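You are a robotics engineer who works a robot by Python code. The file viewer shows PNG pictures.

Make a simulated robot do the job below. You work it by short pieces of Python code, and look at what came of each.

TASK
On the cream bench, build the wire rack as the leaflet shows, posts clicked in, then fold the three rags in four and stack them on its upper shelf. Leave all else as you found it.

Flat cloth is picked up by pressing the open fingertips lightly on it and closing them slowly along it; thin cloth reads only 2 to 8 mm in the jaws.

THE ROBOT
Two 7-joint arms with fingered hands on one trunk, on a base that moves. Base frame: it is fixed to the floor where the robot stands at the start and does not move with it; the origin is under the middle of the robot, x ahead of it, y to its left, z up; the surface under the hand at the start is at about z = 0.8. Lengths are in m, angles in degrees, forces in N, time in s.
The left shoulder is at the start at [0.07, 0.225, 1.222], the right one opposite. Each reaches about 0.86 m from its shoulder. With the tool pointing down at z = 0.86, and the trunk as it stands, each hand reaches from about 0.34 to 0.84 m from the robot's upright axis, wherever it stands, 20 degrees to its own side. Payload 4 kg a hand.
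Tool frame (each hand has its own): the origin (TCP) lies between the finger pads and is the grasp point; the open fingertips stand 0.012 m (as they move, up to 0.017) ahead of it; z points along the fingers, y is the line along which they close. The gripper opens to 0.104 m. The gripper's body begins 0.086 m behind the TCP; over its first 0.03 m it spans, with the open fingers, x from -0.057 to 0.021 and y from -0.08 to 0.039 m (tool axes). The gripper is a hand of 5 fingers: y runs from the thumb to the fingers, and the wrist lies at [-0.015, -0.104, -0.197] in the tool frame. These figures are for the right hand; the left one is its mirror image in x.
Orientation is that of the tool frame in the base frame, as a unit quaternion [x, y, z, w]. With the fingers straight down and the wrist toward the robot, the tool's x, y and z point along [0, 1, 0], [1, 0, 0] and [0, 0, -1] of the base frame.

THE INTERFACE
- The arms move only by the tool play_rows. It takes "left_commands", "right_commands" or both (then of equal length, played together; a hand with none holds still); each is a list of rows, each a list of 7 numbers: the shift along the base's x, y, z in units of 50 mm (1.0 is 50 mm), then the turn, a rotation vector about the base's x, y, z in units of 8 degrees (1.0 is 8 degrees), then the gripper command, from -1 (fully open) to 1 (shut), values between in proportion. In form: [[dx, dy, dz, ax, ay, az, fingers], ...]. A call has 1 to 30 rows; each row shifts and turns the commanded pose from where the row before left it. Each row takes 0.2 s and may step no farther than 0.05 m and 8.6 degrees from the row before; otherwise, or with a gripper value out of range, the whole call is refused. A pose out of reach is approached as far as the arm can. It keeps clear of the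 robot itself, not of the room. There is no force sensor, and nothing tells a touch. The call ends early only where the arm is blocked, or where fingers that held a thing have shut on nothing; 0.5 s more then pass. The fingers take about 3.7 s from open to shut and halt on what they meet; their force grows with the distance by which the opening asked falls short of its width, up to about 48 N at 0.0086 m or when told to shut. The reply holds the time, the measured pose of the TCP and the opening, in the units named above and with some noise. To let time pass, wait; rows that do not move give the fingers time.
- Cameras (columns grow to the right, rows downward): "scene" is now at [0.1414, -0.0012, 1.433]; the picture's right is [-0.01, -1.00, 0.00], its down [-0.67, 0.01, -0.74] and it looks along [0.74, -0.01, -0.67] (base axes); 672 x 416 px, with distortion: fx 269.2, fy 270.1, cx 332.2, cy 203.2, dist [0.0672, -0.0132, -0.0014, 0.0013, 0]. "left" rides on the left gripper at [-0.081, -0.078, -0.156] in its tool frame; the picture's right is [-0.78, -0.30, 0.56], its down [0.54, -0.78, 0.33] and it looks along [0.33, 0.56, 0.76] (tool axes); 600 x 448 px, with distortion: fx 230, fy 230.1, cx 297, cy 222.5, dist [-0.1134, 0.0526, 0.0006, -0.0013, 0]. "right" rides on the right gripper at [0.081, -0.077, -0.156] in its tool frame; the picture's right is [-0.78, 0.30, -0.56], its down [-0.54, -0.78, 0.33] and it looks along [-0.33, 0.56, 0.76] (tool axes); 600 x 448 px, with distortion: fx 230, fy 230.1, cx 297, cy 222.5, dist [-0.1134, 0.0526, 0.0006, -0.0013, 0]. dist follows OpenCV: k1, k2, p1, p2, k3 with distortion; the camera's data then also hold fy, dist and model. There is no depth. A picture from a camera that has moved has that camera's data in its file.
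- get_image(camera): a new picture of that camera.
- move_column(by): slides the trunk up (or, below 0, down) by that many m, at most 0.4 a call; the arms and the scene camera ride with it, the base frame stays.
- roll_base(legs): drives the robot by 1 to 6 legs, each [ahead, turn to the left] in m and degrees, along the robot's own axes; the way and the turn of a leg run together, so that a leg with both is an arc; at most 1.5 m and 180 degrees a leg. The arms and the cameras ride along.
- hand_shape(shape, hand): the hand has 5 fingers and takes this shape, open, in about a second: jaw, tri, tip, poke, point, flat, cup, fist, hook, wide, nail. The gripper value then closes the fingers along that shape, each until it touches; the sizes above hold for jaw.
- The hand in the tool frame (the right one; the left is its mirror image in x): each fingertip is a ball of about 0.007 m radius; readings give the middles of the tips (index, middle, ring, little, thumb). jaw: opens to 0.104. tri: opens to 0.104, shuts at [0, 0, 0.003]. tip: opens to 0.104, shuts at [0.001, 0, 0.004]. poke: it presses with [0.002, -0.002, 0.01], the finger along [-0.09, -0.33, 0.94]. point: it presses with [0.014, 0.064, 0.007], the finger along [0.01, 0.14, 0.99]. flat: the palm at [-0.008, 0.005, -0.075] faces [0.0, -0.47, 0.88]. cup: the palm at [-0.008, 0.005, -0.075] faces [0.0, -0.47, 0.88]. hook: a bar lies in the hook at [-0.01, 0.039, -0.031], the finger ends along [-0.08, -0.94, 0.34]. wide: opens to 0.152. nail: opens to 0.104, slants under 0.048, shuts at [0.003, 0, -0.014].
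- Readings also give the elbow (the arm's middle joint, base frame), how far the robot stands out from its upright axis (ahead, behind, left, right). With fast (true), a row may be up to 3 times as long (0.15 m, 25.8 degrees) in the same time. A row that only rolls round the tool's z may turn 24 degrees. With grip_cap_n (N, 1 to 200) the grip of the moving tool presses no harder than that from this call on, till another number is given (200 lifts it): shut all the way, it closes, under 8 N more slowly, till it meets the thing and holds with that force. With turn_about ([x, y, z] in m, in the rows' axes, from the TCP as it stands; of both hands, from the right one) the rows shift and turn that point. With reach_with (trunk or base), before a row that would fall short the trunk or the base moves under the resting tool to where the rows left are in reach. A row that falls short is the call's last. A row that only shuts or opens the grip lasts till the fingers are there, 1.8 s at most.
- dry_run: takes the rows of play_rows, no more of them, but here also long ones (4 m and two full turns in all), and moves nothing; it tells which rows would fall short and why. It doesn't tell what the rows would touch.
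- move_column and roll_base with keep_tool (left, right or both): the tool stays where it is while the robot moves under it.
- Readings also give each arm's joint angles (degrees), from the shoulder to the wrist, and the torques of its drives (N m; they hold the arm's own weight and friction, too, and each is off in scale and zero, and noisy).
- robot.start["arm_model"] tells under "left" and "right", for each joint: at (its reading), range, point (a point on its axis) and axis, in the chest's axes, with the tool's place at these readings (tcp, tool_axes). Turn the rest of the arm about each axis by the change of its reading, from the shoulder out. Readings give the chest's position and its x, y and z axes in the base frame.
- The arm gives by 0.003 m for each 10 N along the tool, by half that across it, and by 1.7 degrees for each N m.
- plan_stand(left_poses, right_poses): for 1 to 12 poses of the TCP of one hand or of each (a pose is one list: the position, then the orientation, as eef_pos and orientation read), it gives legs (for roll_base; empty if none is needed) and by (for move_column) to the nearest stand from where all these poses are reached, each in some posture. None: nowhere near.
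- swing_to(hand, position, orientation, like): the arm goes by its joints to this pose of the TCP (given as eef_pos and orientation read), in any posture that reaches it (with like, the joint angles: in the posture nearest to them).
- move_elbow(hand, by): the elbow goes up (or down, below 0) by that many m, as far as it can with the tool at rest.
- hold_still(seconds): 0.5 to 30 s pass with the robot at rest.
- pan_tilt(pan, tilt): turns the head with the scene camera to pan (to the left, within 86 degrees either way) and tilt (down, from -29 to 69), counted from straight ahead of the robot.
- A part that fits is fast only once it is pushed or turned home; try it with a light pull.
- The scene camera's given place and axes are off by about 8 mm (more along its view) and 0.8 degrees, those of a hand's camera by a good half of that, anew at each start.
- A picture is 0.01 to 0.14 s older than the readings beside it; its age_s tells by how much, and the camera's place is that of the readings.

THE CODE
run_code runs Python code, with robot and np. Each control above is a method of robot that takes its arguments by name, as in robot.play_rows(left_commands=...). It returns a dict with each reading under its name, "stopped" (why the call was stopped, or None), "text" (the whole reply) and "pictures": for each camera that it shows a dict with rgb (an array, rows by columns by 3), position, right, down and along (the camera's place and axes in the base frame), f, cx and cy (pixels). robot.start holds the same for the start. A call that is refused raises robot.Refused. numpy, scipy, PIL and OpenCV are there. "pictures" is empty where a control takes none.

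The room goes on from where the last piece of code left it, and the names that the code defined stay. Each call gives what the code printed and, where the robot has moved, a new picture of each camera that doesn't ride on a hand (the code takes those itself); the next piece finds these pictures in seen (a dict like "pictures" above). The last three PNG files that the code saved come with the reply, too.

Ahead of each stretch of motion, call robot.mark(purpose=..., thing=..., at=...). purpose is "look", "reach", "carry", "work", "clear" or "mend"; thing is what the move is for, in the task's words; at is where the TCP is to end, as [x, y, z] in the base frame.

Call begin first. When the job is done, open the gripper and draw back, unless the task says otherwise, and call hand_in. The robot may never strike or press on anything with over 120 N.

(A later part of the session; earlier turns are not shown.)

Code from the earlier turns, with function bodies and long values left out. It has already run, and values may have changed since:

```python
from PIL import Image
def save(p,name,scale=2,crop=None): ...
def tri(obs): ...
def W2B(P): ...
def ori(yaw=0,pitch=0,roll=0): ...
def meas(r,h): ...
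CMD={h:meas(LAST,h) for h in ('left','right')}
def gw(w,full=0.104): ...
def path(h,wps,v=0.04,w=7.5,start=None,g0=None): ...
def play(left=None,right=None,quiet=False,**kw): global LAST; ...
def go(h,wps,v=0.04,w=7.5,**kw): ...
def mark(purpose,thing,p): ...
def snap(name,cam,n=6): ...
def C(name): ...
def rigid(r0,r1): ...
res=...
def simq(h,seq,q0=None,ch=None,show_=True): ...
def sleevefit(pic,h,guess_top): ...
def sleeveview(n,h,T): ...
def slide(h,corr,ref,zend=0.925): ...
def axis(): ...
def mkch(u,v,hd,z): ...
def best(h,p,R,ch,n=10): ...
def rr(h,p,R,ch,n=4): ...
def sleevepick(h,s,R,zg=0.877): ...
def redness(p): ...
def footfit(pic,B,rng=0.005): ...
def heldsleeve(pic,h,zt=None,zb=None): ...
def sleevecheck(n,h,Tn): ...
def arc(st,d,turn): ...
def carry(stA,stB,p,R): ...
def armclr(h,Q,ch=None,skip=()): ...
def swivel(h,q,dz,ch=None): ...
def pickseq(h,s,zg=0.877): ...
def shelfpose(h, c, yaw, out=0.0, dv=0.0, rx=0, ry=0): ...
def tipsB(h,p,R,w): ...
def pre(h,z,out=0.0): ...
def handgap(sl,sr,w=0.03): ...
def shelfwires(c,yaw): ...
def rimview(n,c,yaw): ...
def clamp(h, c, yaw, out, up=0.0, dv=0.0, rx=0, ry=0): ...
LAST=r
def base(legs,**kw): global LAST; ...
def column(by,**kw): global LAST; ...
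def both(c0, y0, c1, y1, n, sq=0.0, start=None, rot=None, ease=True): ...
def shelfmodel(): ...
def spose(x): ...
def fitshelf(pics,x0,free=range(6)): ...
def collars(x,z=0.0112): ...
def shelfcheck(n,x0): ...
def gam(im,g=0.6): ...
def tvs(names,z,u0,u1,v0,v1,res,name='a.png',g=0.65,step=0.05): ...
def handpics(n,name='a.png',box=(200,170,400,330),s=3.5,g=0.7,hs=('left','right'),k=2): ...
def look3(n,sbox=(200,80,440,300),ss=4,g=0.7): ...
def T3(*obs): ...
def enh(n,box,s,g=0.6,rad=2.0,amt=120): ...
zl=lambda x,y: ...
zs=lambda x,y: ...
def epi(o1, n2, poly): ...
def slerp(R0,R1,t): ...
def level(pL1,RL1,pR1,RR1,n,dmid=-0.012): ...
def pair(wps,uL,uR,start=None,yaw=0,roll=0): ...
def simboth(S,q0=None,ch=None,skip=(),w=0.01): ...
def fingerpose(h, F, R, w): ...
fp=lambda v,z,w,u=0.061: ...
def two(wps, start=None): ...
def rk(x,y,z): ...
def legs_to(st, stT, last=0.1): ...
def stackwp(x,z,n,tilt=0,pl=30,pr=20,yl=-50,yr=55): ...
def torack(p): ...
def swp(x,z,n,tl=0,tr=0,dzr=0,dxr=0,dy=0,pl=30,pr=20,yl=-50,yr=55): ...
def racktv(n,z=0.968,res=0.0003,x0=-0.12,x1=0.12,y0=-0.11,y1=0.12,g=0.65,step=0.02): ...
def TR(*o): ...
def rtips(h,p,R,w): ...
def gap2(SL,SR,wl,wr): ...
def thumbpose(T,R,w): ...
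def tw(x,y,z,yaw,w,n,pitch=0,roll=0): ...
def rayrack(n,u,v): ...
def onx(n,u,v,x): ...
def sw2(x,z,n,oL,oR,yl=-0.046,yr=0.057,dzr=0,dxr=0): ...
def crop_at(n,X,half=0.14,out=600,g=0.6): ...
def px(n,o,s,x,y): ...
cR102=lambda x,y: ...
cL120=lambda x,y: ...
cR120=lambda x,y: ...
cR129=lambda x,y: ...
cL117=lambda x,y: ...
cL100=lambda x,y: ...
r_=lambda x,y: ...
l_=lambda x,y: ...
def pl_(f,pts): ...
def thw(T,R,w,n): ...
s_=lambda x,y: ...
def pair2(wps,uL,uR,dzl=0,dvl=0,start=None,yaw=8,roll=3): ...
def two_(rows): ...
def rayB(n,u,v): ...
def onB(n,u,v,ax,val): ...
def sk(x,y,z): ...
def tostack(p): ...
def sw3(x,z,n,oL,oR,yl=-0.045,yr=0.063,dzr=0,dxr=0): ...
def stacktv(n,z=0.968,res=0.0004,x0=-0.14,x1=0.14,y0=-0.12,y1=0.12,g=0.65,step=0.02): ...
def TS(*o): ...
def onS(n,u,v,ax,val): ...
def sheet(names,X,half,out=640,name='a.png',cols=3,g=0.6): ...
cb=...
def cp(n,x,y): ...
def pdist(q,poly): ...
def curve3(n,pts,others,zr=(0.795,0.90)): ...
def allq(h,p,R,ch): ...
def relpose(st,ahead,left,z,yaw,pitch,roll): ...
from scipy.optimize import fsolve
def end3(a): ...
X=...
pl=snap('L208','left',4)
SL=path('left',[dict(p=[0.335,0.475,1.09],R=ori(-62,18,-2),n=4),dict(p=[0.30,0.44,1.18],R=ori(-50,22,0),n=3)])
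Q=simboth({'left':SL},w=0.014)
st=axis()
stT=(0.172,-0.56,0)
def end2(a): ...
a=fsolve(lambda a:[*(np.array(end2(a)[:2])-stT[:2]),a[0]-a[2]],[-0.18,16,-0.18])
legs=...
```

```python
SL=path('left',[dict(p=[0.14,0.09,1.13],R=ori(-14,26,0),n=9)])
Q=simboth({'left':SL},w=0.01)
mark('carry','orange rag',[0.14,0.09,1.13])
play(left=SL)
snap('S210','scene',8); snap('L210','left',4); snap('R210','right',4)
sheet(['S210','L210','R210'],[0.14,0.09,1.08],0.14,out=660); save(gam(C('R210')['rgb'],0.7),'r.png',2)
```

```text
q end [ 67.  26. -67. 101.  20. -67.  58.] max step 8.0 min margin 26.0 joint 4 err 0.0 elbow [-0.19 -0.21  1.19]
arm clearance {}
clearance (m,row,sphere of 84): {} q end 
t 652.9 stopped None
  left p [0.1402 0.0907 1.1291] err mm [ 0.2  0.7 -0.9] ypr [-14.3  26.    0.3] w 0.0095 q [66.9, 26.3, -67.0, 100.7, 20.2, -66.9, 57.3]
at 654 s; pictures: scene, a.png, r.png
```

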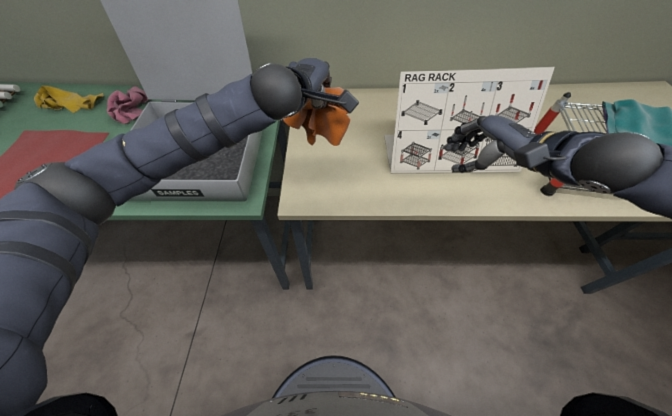

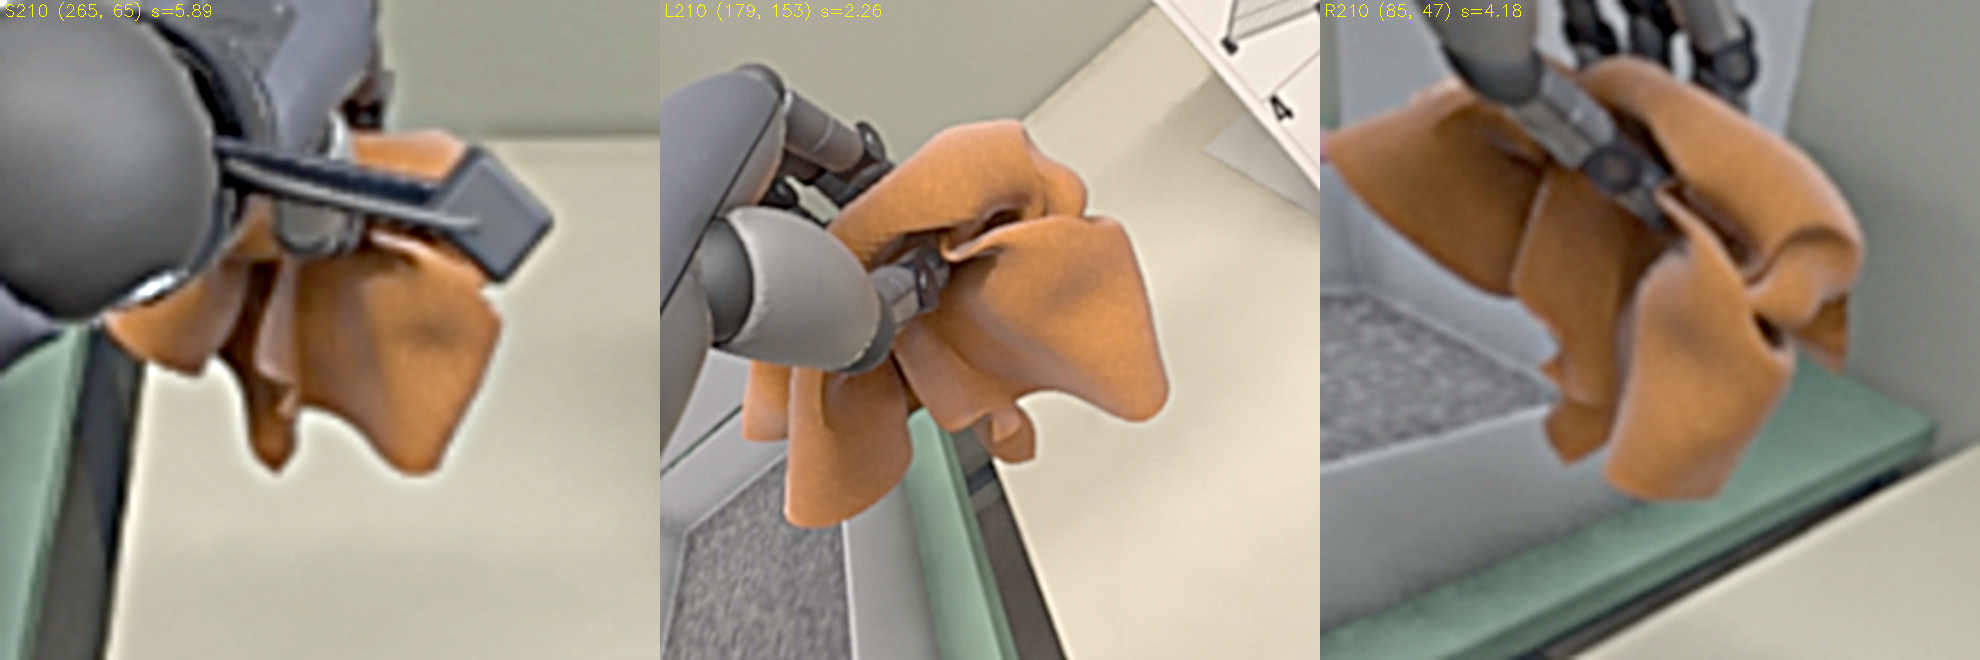

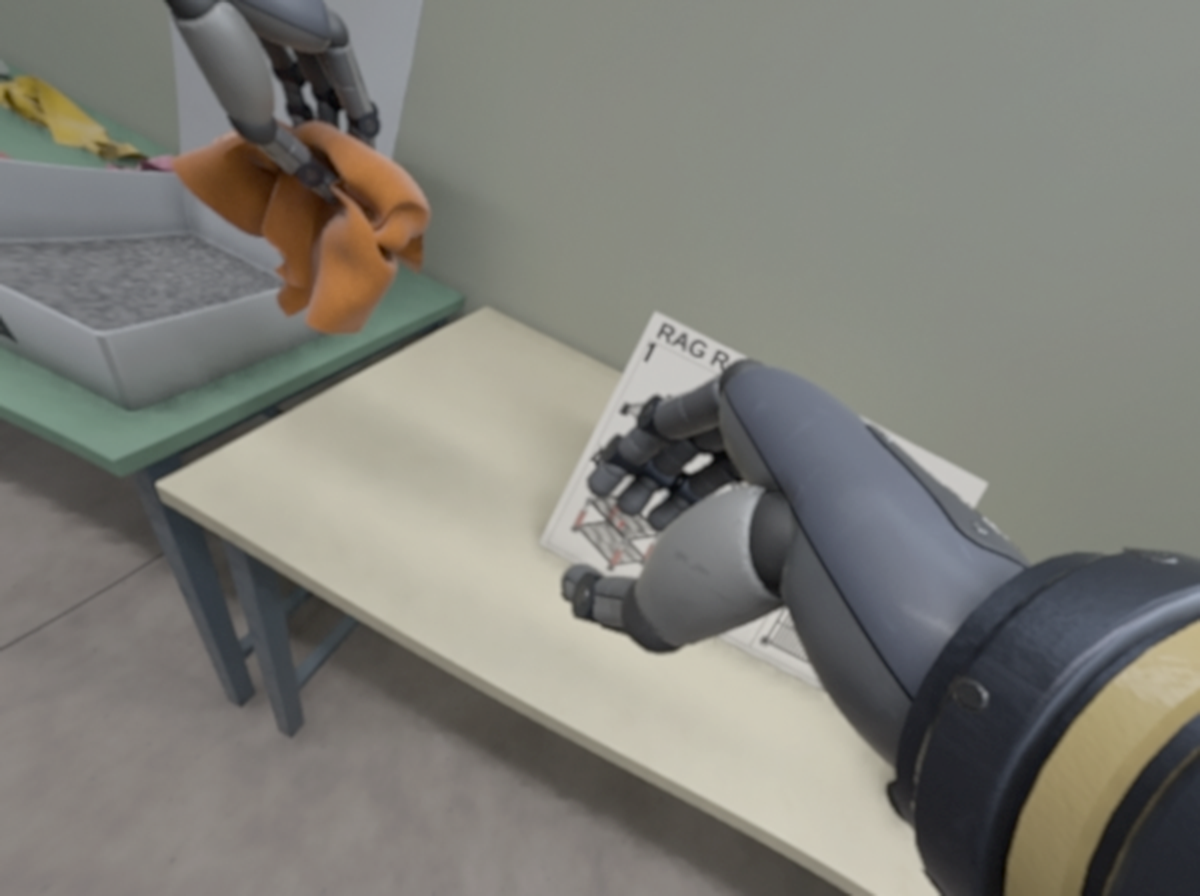

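```python
snap('L210','left',10); snap('R210','right',10)
Image.fromarray(np.hstack([enh('L210',(280,290,380,380),9,0.62,amt=100),enh('R210',(125,85,225,175),9,0.55,amt=100)])).save('a.png')
Image.fromarray(np.hstack([enh('S209',(85,80,205,170),8,0.62,amt=100),enh('S210',(265,85,365,160),9.6,0.62,amt=100)])).save('b.png')
```

```text
at 654 s; pictures: a.png, b.png
```

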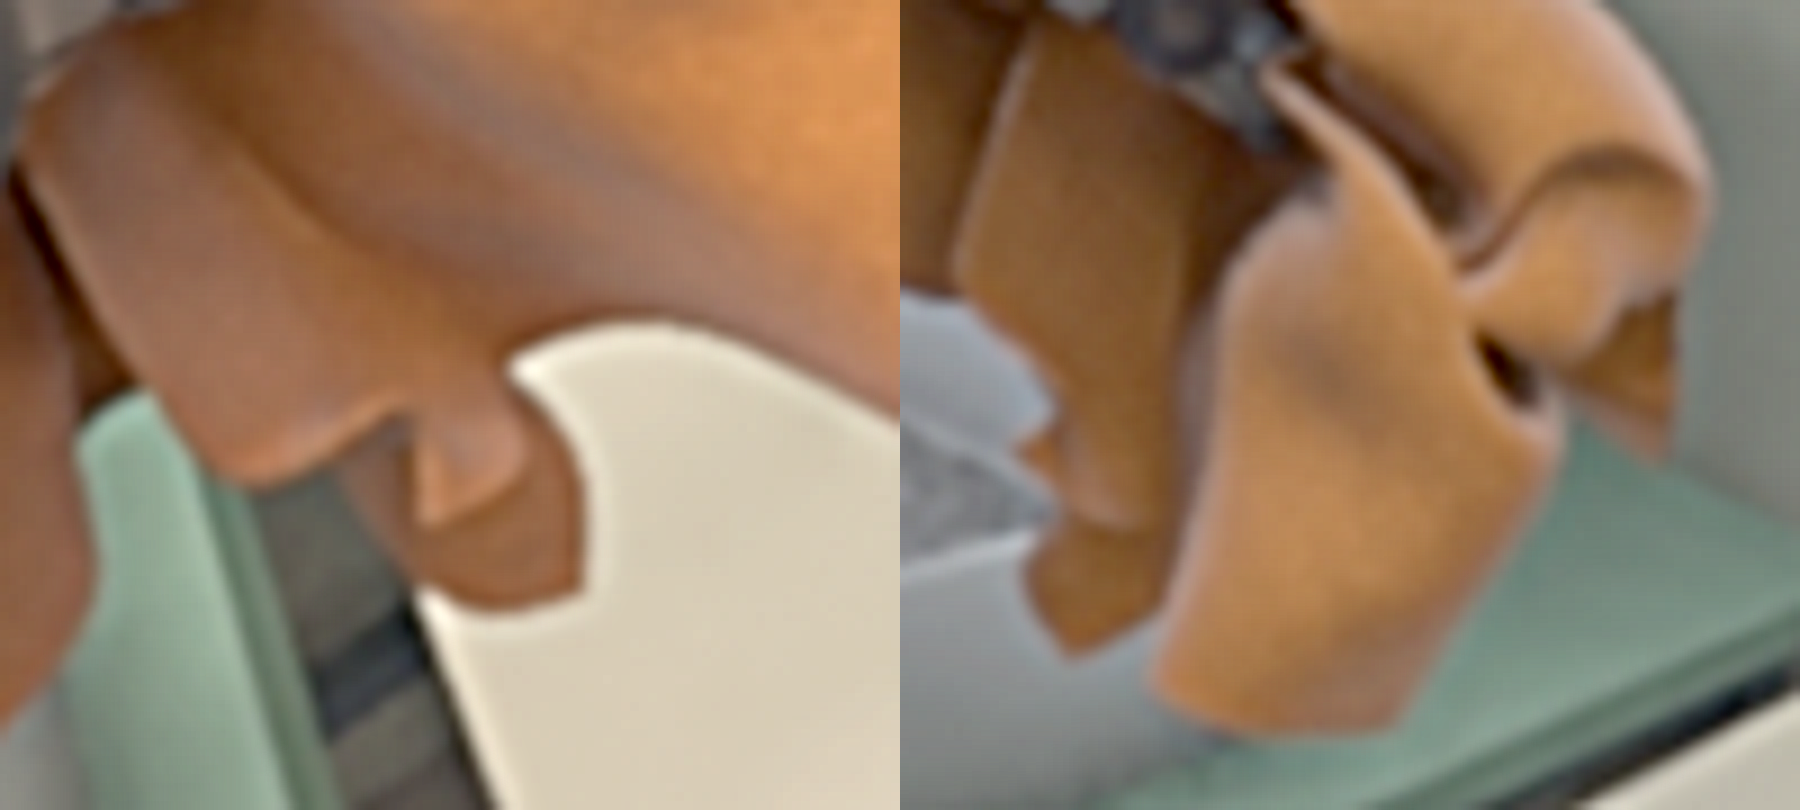

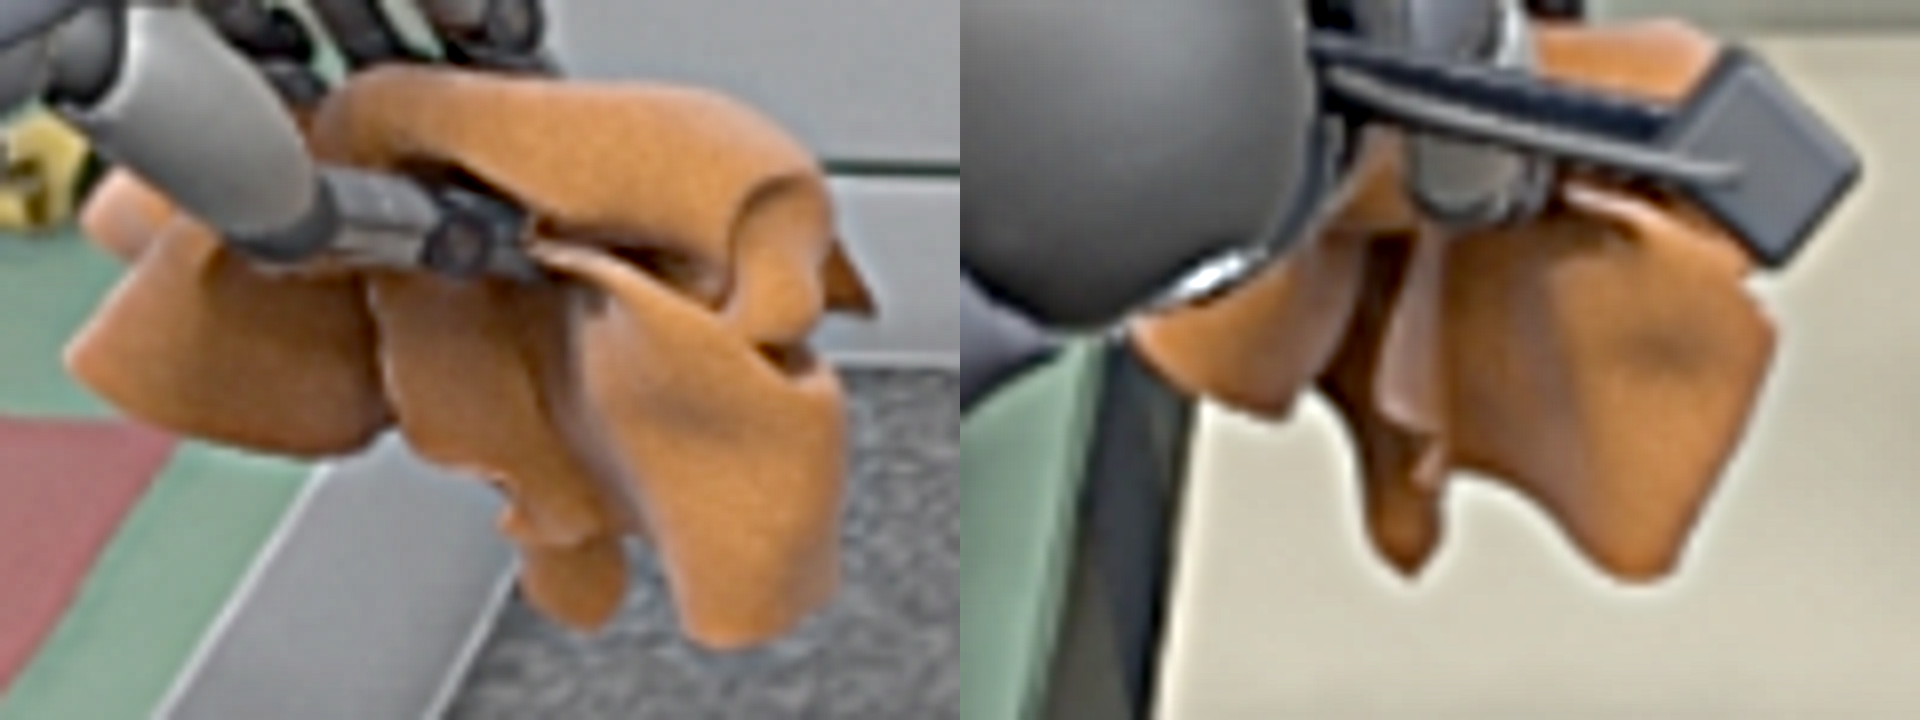

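```python
Lc=lambda x,y:('L210',280+x/9,290+y/9); Rc=lambda x,y:('R210',125+(x-900)/9,85+y/9); Sc=lambda x,y:('S210',265+(x-960)/9.6,85+y/9.6)
print('D',T3(Lc(583,594),Rc(1075,662),Sc(1410,579)))
print('A',T3(Lc(422,525),Rc(1012,445),Sc(1420,480)))
print('Blobe',T3(('L210',179+(1150-660)/2.26,153+418/2.26),Rc(1260,735),Sc(1635,582)))
# E: R210 + S209 carried with the left hand
def virt(n_old,n_ref,name):
    # camera n_old re-expressed as if the left hand had been where it is in n_ref (both left-cam names give the hand motion)
    pass
def frame(p): return np.array(p['position']),np.array([p['right'],p['down'],p['along']]).T
def moved(name,src,La,Lb):
    pa,Ra=frame(C(La)); pb,Rb=frame(C(Lb)); M=Rb@np.linalg.inv(Ra); c=dict(C(src))
    c['position']=pb+M@(np.array(c['position'])-pa)
    for k in ('right','down','along'): c[k]=M@np.array(c[k])
    return c
sv=moved('x','S209','L209','L210')
X,res=tri([(sv,85+878/8,80+318/8),(C('R210'),*Rc(1660,465)[1:])]); print('E',W2B(X),res)
X,res=tri([(sv,85+585/8,80+630/8),(C('R210'),*Rc(1075,662)[1:]),(C('L210'),*Lc(583,594)[1:])]); print('D',W2B(X),res)
Dl=[Lc(*q)[1:] for q in [(583,594),(520,608),(470,610),(425,590),(380,530),(335,470)]]
Dr=[Lc(*q)[1:] for q in [(583,594),(584,520),(570,450),(540,400),(515,375)]]
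print('R left edge', epi(Rc(1025,570),'L210',Dl), epi(Rc(1025,570),'L210',Dr))
print('R left edge2', epi(Rc(1055,520),'L210',Dl), epi(Rc(1055,520),'L210',Dr))
print('R right edge', epi(Rc(1160,612),'L210',Dl), epi(Rc(1160,612),'L210',Dr))
print(W2B(np.array(C('L210')['position'])),W2B(np.array(C('R210')['position'])))
```

```text
Traceback (most recent call last):
  File "code337", line 2, in <module>
    print('D',T3(Lc(583,594),Rc(1075,662),Sc(1410,579)))
              ~~^^^^^^^^^^^^^^^^^^^^^^^^^^^^^^^^^^^^^^^
  File "code166", line 3, in T3
    X,res=tri([(C(n),u,v) for n,u,v in obs]); return W2B(X),np.round(res,1).tolist()
                ~^^^
  File "code16", line 4, in C
    p=cor(PICS[name],CAM[name])
  File "code9", line 12, in cor
    R=Rc(p); U,_,Vt=np.linalg.svd(R); R=U@Vt
TypeError: <lambda>() missing 1 required positional argument: 'y'
at 654 s; pictures: none, as the robot has not moved
```

```python
def Rc(p): return np.stack([p['right'],p['down'],p['along']],1)
l_=lambda x,y:('L210',280+x/9,290+y/9); r_=lambda x,y:('R210',125+(x-900)/9,85+y/9); s_=lambda x,y:('S210',265+(x-960)/9.6,85+y/9.6)
print('D',T3(l_(583,594),r_(1075,662),s_(1410,579)))
print('A',T3(l_(422,525),r_(1012,445),s_(1420,480)))
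print('Blobe',T3(('L210',179+(1150-660)/2.26,153+418/2.26),r_(1260,735),s_(1635,582)))
sv=moved('x','S209','L209','L210')
X,res=tri([(sv,85+878/8,80+318/8),(C('R210'),*r_(1660,465)[1:])]); print('E',W2B(X),res)
Dl=[l_(*q)[1:] for q in [(583,594),(520,608),(470,610),(425,590),(380,530),(335,470)]]
Dr=[l_(*q)[1:] for q in [(583,594),(584,520),(570,450),(540,400),(515,375)]]
print('R left edge', epi(r_(1025,570),'L210',Dl), epi(r_(1025,570),'L210',Dr))
print('R left edge2', epi(r_(1055,520),'L210',Dl), epi(r_(1055,520),'L210',Dr))
print('R right edge', epi(r_(1160,612),'L210',Dl), epi(r_(1160,612),'L210',Dr))
print(W2B(np.array(C('L210')['position'])),W2B(np.array(C('R210')['position'])))
```

```text
D (array([0.1135, 0.0736, 1.0198]), [[-0.1, -1.8], [-0.8, -0.1], [-0.0, 0.3]])
A (array([0.1188, 0.0597, 1.0655]), [[1.1, -1.7], [-0.8, -0.1], [-0.4, 0.0]])
Blobe (array([0.1712, 0.0508, 1.0396]), [[-0.3, -8.1], [-3.7, 0.7], [-0.4, 0.4]])
Traceback (most recent call last):
  File "code339", line 6, in <module>
    sv=moved('x','S209','L209','L210')
       ^^^^^
NameError: name 'moved' is not defined
at 654 s; pictures: none, as the robot has not moved
```

```python
def moved(src,La,Lb):
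    a,b=C(La),C(Lb); M=Rc(b)@np.linalg.inv(Rc(a)); c=dict(C(src))
    c['position']=np.array(b['position'])+M@(np.array(c['position'])-np.array(a['position']))
    for k in ('right','down','along'): c[k]=M@np.array(c[k])
    return c
sv=moved('S209','L209','L210')
X,res=tri([(sv,85+878/8,80+318/8),(C('R210'),*r_(1660,465)[1:])]); print('E',W2B(X),res)
Dl=[l_(*q)[1:] for q in [(583,594),(520,608),(470,610),(425,590),(380,530),(335,470)]]
Dr=[l_(*q)[1:] for q in [(583,594),(584,520),(570,450),(540,400),(515,375)]]
print('R left edge', epi(r_(1025,570),'L210',Dl), epi(r_(1025,570),'L210',Dr))
print('R left edge2', epi(r_(1055,520),'L210',Dl), epi(r_(1055,520),'L210',Dr))
print('R right edge', epi(r_(1160,612),'L210',Dl), epi(r_(1160,612),'L210',Dr))
print(W2B(np.array(C('L210')['position'])),W2B(np.array(C('R210')['position'])))
```

```text
E [0.1752 0.1536 1.0647] [array([-0.3,  0.1]), array([0.4, 0. ])]
R left edge (array([0.0992, 0.0785, 1.0297]), np.float64(0.2)) (array([0.1233, 0.0577, 1.0462]), np.float64(0.0))
R left edge2 (array([0.0992, 0.0855, 1.0375]), np.float64(0.0)) (array([0.1305, 0.0577, 1.0581]), np.float64(0.1))
R right edge (array([0.08  , 0.1237, 0.9984]), np.float64(3.5)) (array([0.1211, 0.0868, 1.029 ]), np.float64(0.1))
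[ 0.1894 -0.0599  1.234 ] [ 0.3999 -0.1821  1.2358]
at 654 s; pictures: none, as the robot has not moved
```

```python
pL,RL=CMD['left']; Dn=np.array([0.1135,0.0736,1.0198]); 
pL2=np.array([0.12,0.075,1.17]); RL2=ori(-22,22,-28)
Dp=pL2+(RL2*RL.inv()).apply(Dn-pL); print(Dp, (RL2*RL.inv()).apply([0.4,-0.9,0]),(RL2*RL.inv()).apply([0.171,0.051,1.04]-pL)+pL2)
for yaw,pt,rl in [(0,-5,105),(-15,-5,105),(-10,0,115),(-25,0,105)]:
    RR=ori(yaw,pt,rl); pR=Dp+[-0.005,0.01,0.012]
    SR=path('right',[dict(p=pR-RR.apply([0,0,0.09]),R=RR,g=gw(0.035),n=12),dict(p=pR,n=3)])
    SL=path('left',[dict(p=pL2,R=RL2,n=8)])
    print(yaw,pt,rl); Q=simboth({'left':SL,'right':SR},w=0.03); print(Q['right'][::3].round(0).tolist())
```

```text
[0.1298 0.0386 1.0618] [ 0.0233 -0.9437  0.2809] [0.1644 0.007  1.1069]
0 -5 105
q end [ 66.  38. -57.  95.  69. -43.  31.] max step 8.0 min margin 43.0 joint 4 err 0.0 elbow [-0.25 -0.24  1.2 ]
arm clearance {}
clearance (m,row,sphere of 84): {} q end 
q end [ 27.  14. -36.  78. 132. -21.  -0.] max step 19.0 min margin 21.0 joint 4 err 0.0 elbow [ 0.46 -0.33  1.02]
arm clearance {}
clearance (m,row,sphere of 84): {} q end 
gap 0.166 8 15
[[58.0, 80.0, -68.0, 126.0, 45.0, -31.0, 62.0], [56.0, 72.0, -72.0, 116.0, 60.0, -17.0, 62.0], [42.0, 61.0, -59.0, 105.0, 105.0, -11.0, 25.0], [26.0, 40.0, -38.0, 92.0, 125.0, -22.0, 6.0], [23.0, 20.0, -28.0, 77.0, 136.0, -32.0, -3.0], [27.0, 14.0, -36.0, 78.0, 132.0, -21.0, -0.0]]
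-15 -5 105
q end [ 66.  38. -57.  95.  69. -43.  31.] max step 8.0 min margin 43.0 joint 4 err 0.0 elbow [-0.25 -0.24  1.2 ]
arm clearance {}
clearance (m,row,sphere of 84): {} q end 
q end [ 22.  13. -39.  87.  34.   3.  93.] max step 6.0 min margin 20.0 joint 4 err 0.0 elbow [ 0.46 -0.36  1.  ]
arm clearance {}
clearance (m,row,sphere of 84): {} q end 
gap 0.169 8 15
[[58.0, 80.0, -68.0, 126.0, 45.0, -31.0, 62.0], [47.0, 73.0, -64.0, 120.0, 39.0, -18.0, 80.0], [31.0, 60.0, -50.0, 112.0, 33.0, -10.0, 93.0], [22.0, 44.0, -43.0, 103.0, 34.0, -1.0, 96.0], [19.0, 28.0, -42.0, 92.0, 37.0, 11.0, 99.0], [22.0, 13.0, -39.0, 87.0, 34.0, 3.0, 93.0]]
-10 0 115
q end [ 66.  38. -57.  95.  69. -43.  31.] max step 8.0 min margin 43.0 joint 4 err 0.0 elbow [-0.25 -0.24  1.2 ]
arm clearance {}
clearance (m,row,sphere of 84): {} q end 
q end [ 37.  20. -64.  75.  56.  32.  92.] max step 6.0 min margin 21.0 joint 4 err 0.0 elbow [ 0.49 -0.3   1.05]
arm clearance {}
clearance (m,row,sphere of 84): {} q end 
gap 0.176 8 16
[[58.0, 80.0, -68.0, 126.0, 45.0, -31.0, 62.0], [49.0, 73.0, -67.0, 118.0, 45.0, -14.0, 73.0], [40.0, 63.0, -63.0, 108.0, 48.0, 2.0, 79.0], [37.0, 50.0, -65.0, 96.0, 51.0, 18.0, 87.0], [36.0, 36.0, -68.0, 80.0, 52.0, 35.0, 97.0], [36.0, 24.0, -66.0, 75.0, 55.0, 35.0, 95.0]]
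-25 0 105
q end [ 66.  38. -57.  95.  69. -43.  31.] max step 8.0 min margin 43.0 joint 4 err 0.0 elbow [-0.25 -0.24  1.2 ]
arm clearance {}
clearance (m,row,sphere of 84): {} q end 
q end [ 13.   1. -27.  87.   7.   3.  99.] max step 10.0 min margin 19.0 joint 4 err 0.0 elbow [ 0.39 -0.4   0.98]
arm clearance {}
clearance (m,row,sphere of 84): {} q end 
gap 0.169 8 15
[[58.0, 80.0, -68.0, 126.0, 45.0, -31.0, 62.0], [41.0, 73.0, -58.0, 122.0, 27.0, -19.0, 89.0], [19.0, 56.0, -39.0, 116.0, 14.0, -13.0, 102.0], [9.0, 34.0, -30.0, 107.0, 10.0, -5.0, 104.0], [6.0, 14.0, -26.0, 95.0, 11.0, 7.0, 104.0], [13.0, 1.0, -27.0, 87.0, 7.0, 3.0, 99.0]]
at 654 s; pictures: none, as the robot has not moved
```

```python
pL2=np.array([0.12,0.105,1.16]); RL2=ori(-20,22,-26)
Dp=pL2+(RL2*RL.inv()).apply(Dn-pL); print(Dp)
RR=ori(-12,-5,108); pR=Dp+[-0.005,0.01,0.008]
SR=path('right',[dict(p=pR-RR.apply([0,0,0.075]),R=RR,g=gw(0.035),n=13)])
SL=path('left',[dict(p=pL2,R=RL2,n=8)])
Q=simboth({'left':SL,'right':SR},w=0.035); print(min(gap2(SL,SR,0.01,0.035)))
mark('reach','orange rag',pR)
play(left=SL,right=SR)
snap('S211','scene',6); snap('L211','left',6); snap('R211','right',6)
sheet(['S211','L211','R211'],Dp+[0,0,0.02],0.10,out=660); save(gam(C('R211')['rgb'],0.7),'r.png',2)
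```

```text
[0.1282 0.0703 1.0512]
q end [ 67.  34. -58.  89.  66. -43.  31.] max step 7.0 min margin 44.0 joint 4 err 0.0 elbow [-0.23 -0.23  1.2 ]
arm clearance {}
clearance (m,row,sphere of 84): {} q end 
q end [ 34.  28. -61.  76.  50.  25. 100.] max step 6.0 min margin 21.0 joint 4 err 0.0 elbow [ 0.53 -0.32  1.06]
arm clearance {}
clearance (m,row,sphere of 84): {} q end 
gap 0.167 8 13
(0.122, 68, 0)
t 657.6 stopped None
  left p [0.121  0.1059 1.1588] err mm [ 1.   0.9 -1.2] ypr [-20.1  22.1 -26. ] w 0.0095 q [67.1, 34.6, -59.1, 88.8, 66.1, -42.0, 31.2]
  right p [0.1939 0.0658 1.037 ] err mm [1.3 2.3 0.9] ypr [-12.1  -5.5 108.1] w 0.0346 q [33.6, 27.9, -59.0, 76.5, 48.0, 23.7, 101.4]
at 658 s; pictures: scene, a.png, r.png
```

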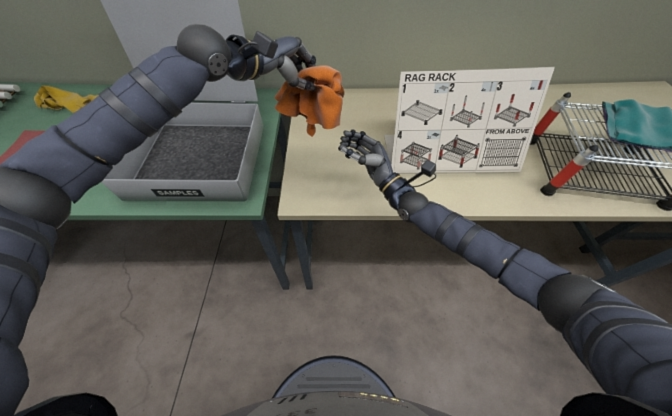

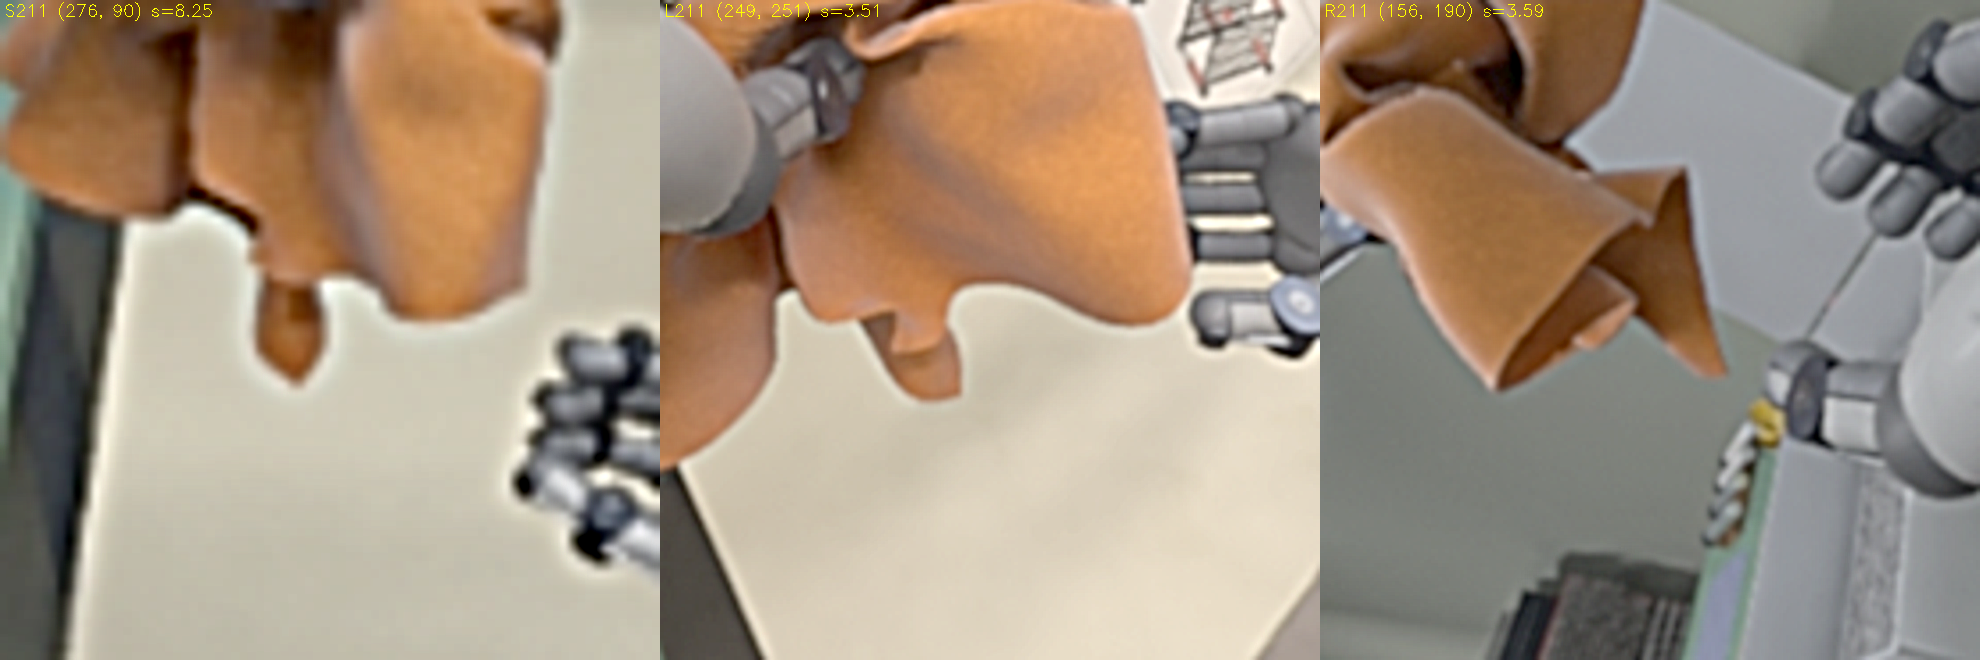

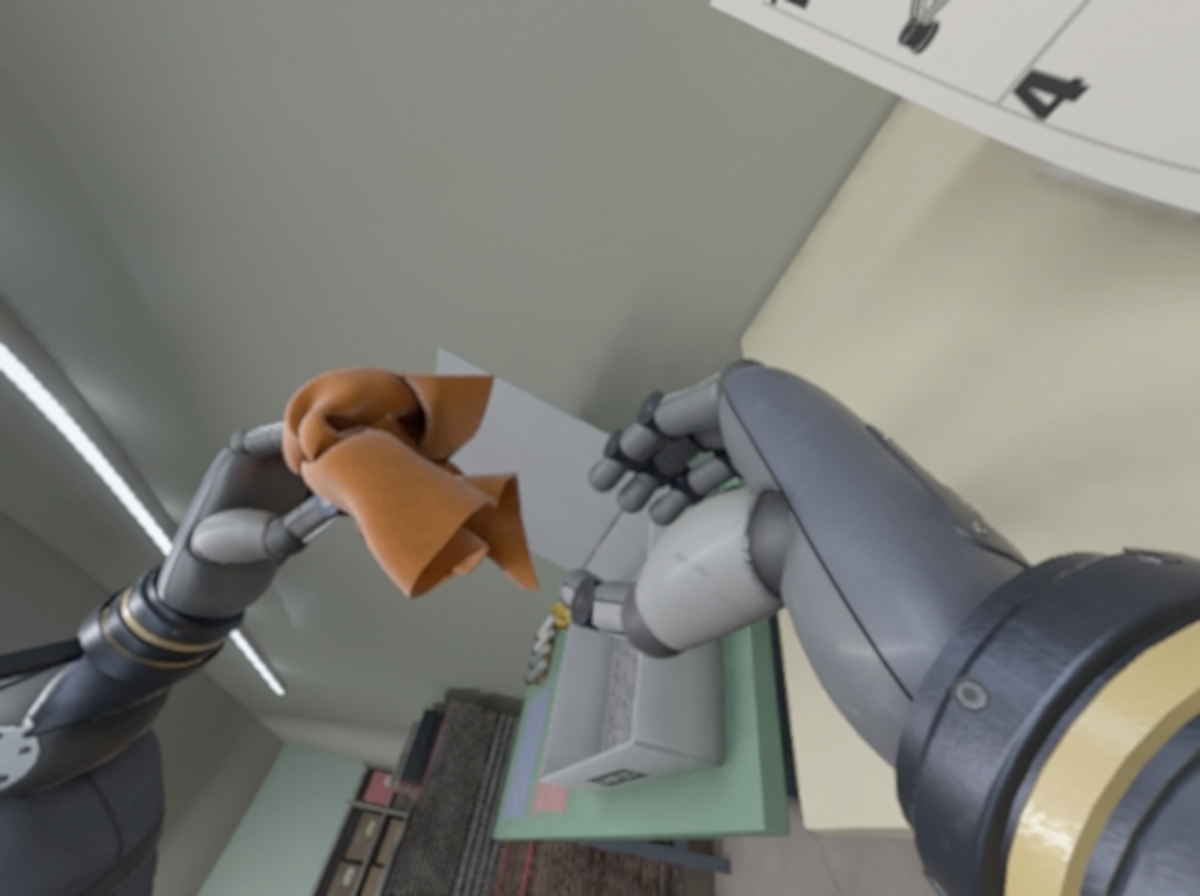

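```python
cb['S211']=(276,90,8.25,0,0); cb['L211']=(249,251,3.51,660,0); cb['R211']=(156,190,3.59,1320,0)
print('D',T3(cp('S211',297,388),cp('L211',962,396),cp('R211',1727,377)))
Image.fromarray(np.hstack([enh('L211',(295,325,355,385),11,0.6,amt=100),enh('R211',(215,225,290,300),8.8,0.55,amt=100),enh('S211',(297,113,327,143),22,0.6,amt=100)])).save('a.png')
for n in ('L211','R211','S211'): print(W2B(np.array(C(n)['position'])))
```

```text
D (array([0.1149, 0.0724, 1.0462]), [[-0.3, 0.7], [0.3, -0.2], [-0.7, -1.5]])
[ 0.0808 -0.023   1.292 ]
[ 0.3482 -0.0435  1.0743]
[ 0.1675 -0.4344  1.4918]
at 658 s; pictures: a.png
```

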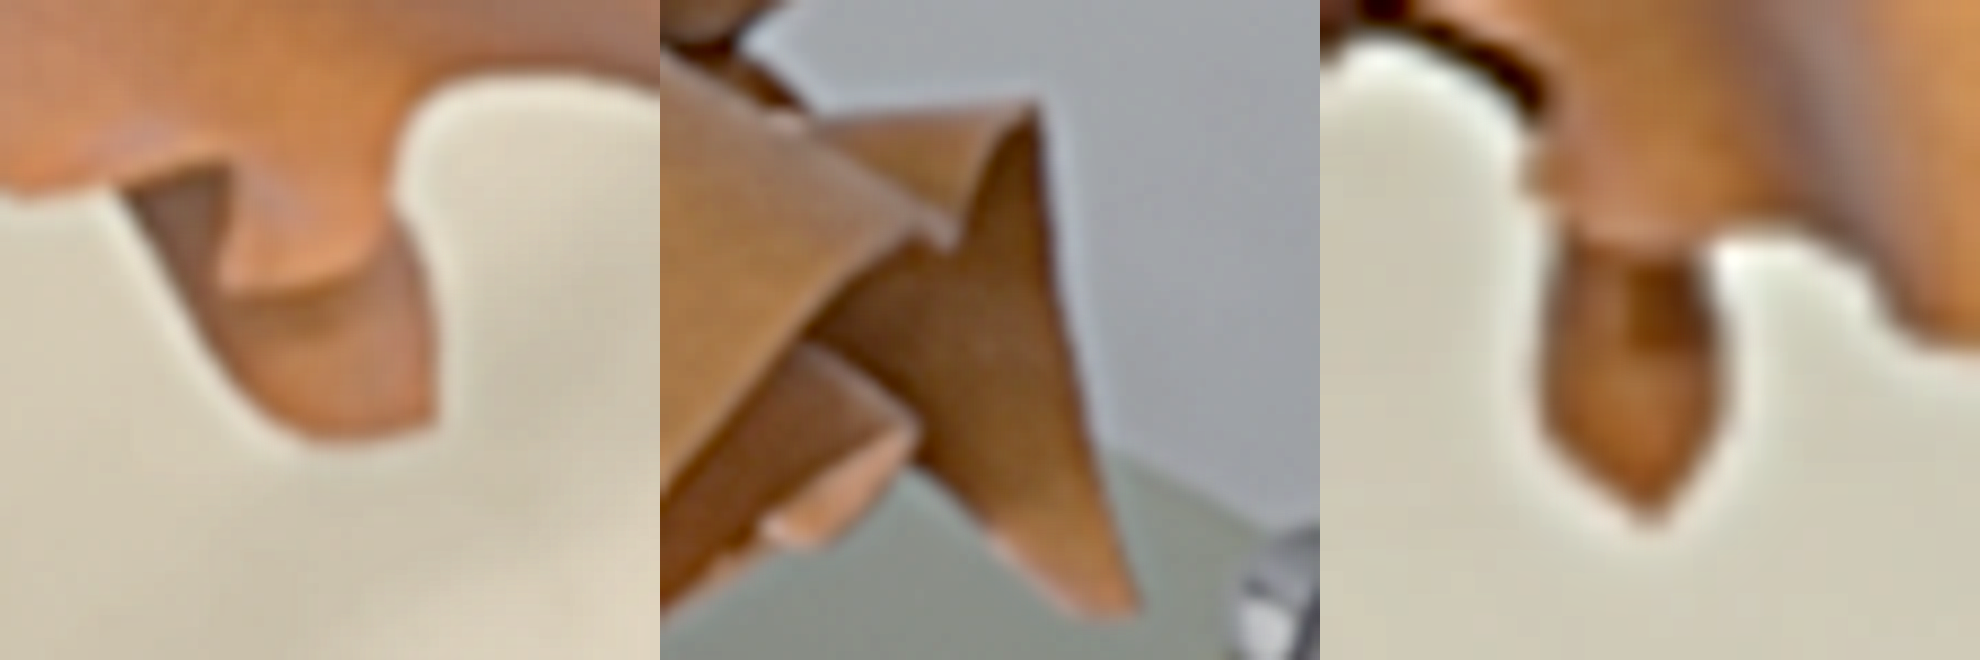

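```python
l_=lambda x,y:('L211',295+x/11,325+y/11); r_=lambda x,y:('R211',215+(x-660)/8.8,225+y/8.8); s_=lambda x,y:('S211',297+(x-1320)/22,113+y/22)
Rr=[r_(*q)[1:] for q in [(1143,615),(1110,500),(1065,350),(1048,230),(1040,105)]]
Rl=[r_(*q)[1:] for q in [(1143,615),(1095,620),(1050,590),(1000,550),(910,465),(800,370)]]
print('tip',T3(l_(437,427),r_(1143,615)))
for q in [(440,350),(432,290),(415,240),(398,215)]: print('right hem',epi(l_(*q),'R211',Rr))
for q in [(350,445),(290,433),(230,370),(170,280),(118,195)]: print('left hem',epi(l_(*q),'R211',Rl))
for q in [(1730,400),(1722,310),(1705,260)]: print('S right',epi(s_(*q),'R211',Rr))
for q in [(1545,430),(1545,330),(1560,235)]: print('S left',epi(s_(*q),'R211',Rl))
o,d=rayB(*r_(1040,105)); 
for u in (0.10,0.115,0.13): print('G',(o+d*(u-o[0])/d[0]).round(3))
print('A',T3(l_(220,295),r_(760,530)))
```

```text
tip (array([0.1142, 0.0724, 1.0448]), [[0.3, 0.8], [-0.1, -0.7]])
right hem (array([0.1185, 0.0765, 1.049 ]), np.float64(0.0))
right hem (array([0.1211, 0.0801, 1.052 ]), np.float64(0.3))
right hem (array([0.1225, 0.0836, 1.0545]), np.float64(0.5))
right hem (array([0.1225, 0.0857, 1.0557]), np.float64(0.0))
left hem (array([0.1065, 0.074 , 1.0528]), np.float64(0.0))
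left hem (array([0.1027, 0.077 , 1.0556]), np.float64(0.2))
left hem (array([0.1012, 0.0812, 1.0639]), np.float64(0.2))
left hem (array([0.1009, 0.0864, 1.0732]), np.float64(0.0))
left hem (array([0.1008, 0.0909, 1.0817]), np.float64(0.2))
S right (array([0.1246, 0.0845, 1.0559]), np.float64(0.0))
S right (array([0.1237, 0.0937, 1.0607]), np.float64(0.3))
S right (array([0.1217, 0.099 , 1.063 ]), np.float64(0.1))
S left (array([0.1048, 0.0768, 1.0581]), np.float64(0.0))
S left (array([0.1054, 0.0813, 1.0679]), np.float64(0.0))
S left (array([0.1075, 0.0851, 1.0771]), np.float64(0.1))
G [0.1   0.155 1.077]
G [0.115 0.143 1.077]
G [0.13  0.131 1.077]
A (array([0.1015, 0.0733, 1.0929]), [[-0.1, -0.4], [0.0, 0.3]])
at 658 s; pictures: none, as the robot has not moved
```

```python
RR=ori(13,-30,124); pR=np.array([0.1105,0.0865,1.0565])
print(RR.as_matrix().round(2).T)
SR=path('right',[dict(p=pR-RR.apply([0,0,0.042]),R=RR,g=gw(0.032),n=5),dict(p=pR,n=3)])
Q=simboth({'right':SR},w=0.032); print(Q['right'].round(0).tolist()); print(min(gap2([(*CMD['left'],1)],SR,0.01,0.032)))
print(tipsB('right',pR,RR,0.032).round(3))
for a,b in [((1500,390),None)]:
    pass
print('Blobe', epi(cp('R211',1500,390),'L211',[cp('L211',*q)[1:] for q in [(1000,285),(1060,300),(1110,322),(1160,322),(1190,295),(1185,240)]]), epi(cp('R211',1635,220),'S211',[cp('S211',*q)[1:] for q in [(385,310),(430,320),(480,312),(525,290),(530,230)]]))
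```

```text
[[ 0.45  0.53  0.72]
 [-0.19  0.84 -0.5 ]
 [-0.87  0.09  0.48]]
q end [ 55.  22. -86.  65.  47.  27. 149.] max step 11.0 min margin 20.0 joint 7 err 0.0 elbow [ 0.49 -0.23  1.12]
arm clearance {}
clearance (m,row,sphere of 84): {} q end 
[[34.0, 28.0, -59.0, 76.0, 48.0, 24.0, 101.0], [38.0, 28.0, -64.0, 75.0, 48.0, 24.0, 110.0], [42.0, 28.0, -70.0, 73.0, 48.0, 25.0, 120.0], [47.0, 28.0, -76.0, 70.0, 48.0, 26.0, 130.0], [51.0, 27.0, -82.0, 67.0, 47.0, 29.0, 141.0], [55.0, 25.0, -88.0, 64.0, 46.0, 32.0, 152.0], [55.0, 24.0, -87.0, 64.0, 46.0, 30.0, 151.0], [55.0, 23.0, -86.0, 65.0, 47.0, 28.0, 150.0], [55.0, 22.0, -86.0, 65.0, 47.0, 27.0, 149.0]]
(0.072, 68, 68)
[[0.105 0.109 1.051]
 [0.098 0.1   1.039]
 [0.094 0.092 1.025]
 [0.113 0.067 1.07 ]]
Blobe (array([0.1509, 0.0335, 1.101 ]), np.float64(1.0)) (array([0.1806, 0.0704, 1.0841]), np.float64(0.2))
at 658 s; pictures: none, as the robot has not moved
```

```python
play(right=SR)
snap('S212','scene',4); snap('L212','left',4); snap('R212','right',4)
sheet(['S212','L212','R212'],pR,0.06,out=660)
```

```text
t 659.8 stopped None
  right p [0.1112 0.0891 1.0571] err mm [0.7 2.6 0.6] ypr [ 13.2 -30.3 124. ] w 0.0327 q [56.0, 21.5, -86.3, 64.6, 47.4, 26.8, 149.9]
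at 660 s; pictures: scene, a.png
```

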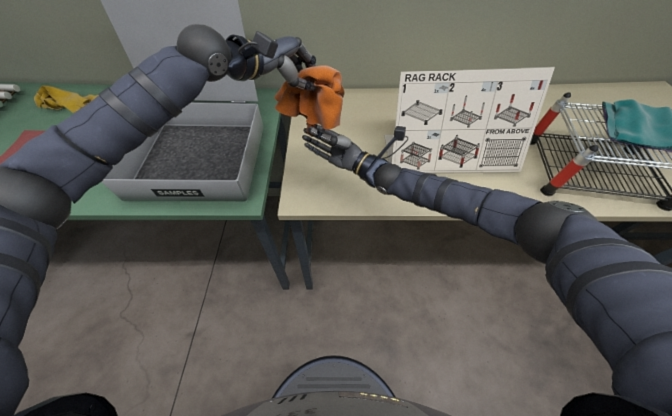

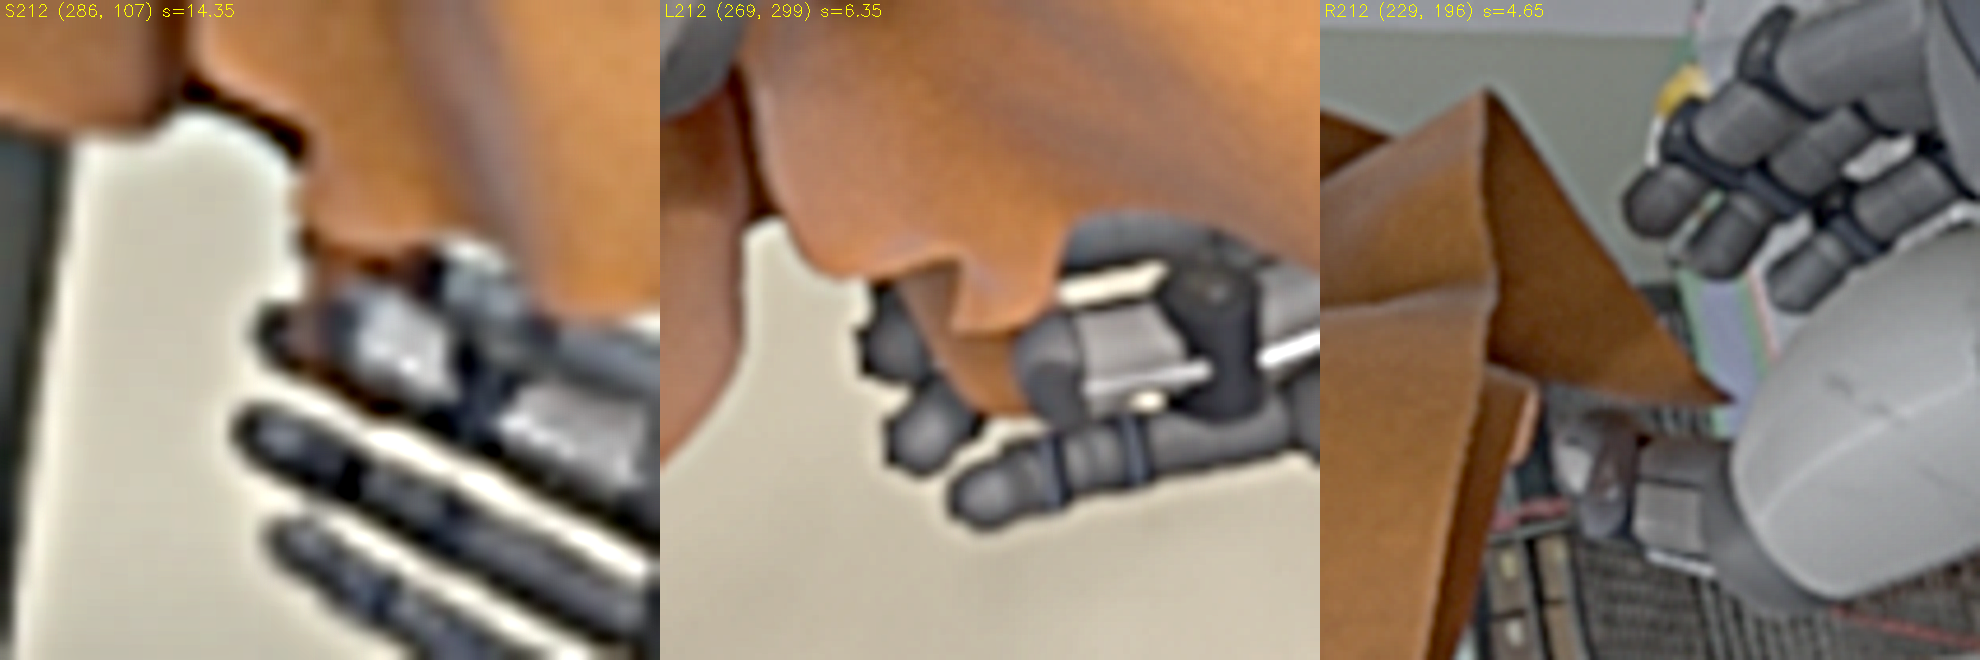

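```python
mark('work','orange rag',pR)
go('right',[dict(g=gw(0.012),n=3,p=pR+[0,-0.001,0]),dict(g=1.0,gnow=True,n=2)],grip_cap_n=20)
print(LAST['right_fingertips'])
snap('S213','scene',4); snap('L213','left',4); snap('R213','right',4)
sheet(['S213','L213','R213'],pR,0.06,out=660)
```

```text
t 662.5 stopped None
  right p [0.1116 0.0875 1.0566] err mm [1.1 2.  0.1] ypr [ 13.2 -30.3 124. ] w 0.0076 q [55.8, 21.7, -86.1, 65.0, 47.4, 26.7, 149.6]
[[0.006, 0.0096, 0.0037], [-0.0116, 0.01, 0.0029], [-0.0286, 0.0073, 0.0005], [-0.0424, 0.0077, -0.0116], [0.0025, -0.0046, 0.0008]]
at 662 s; pictures: scene, a.png
```

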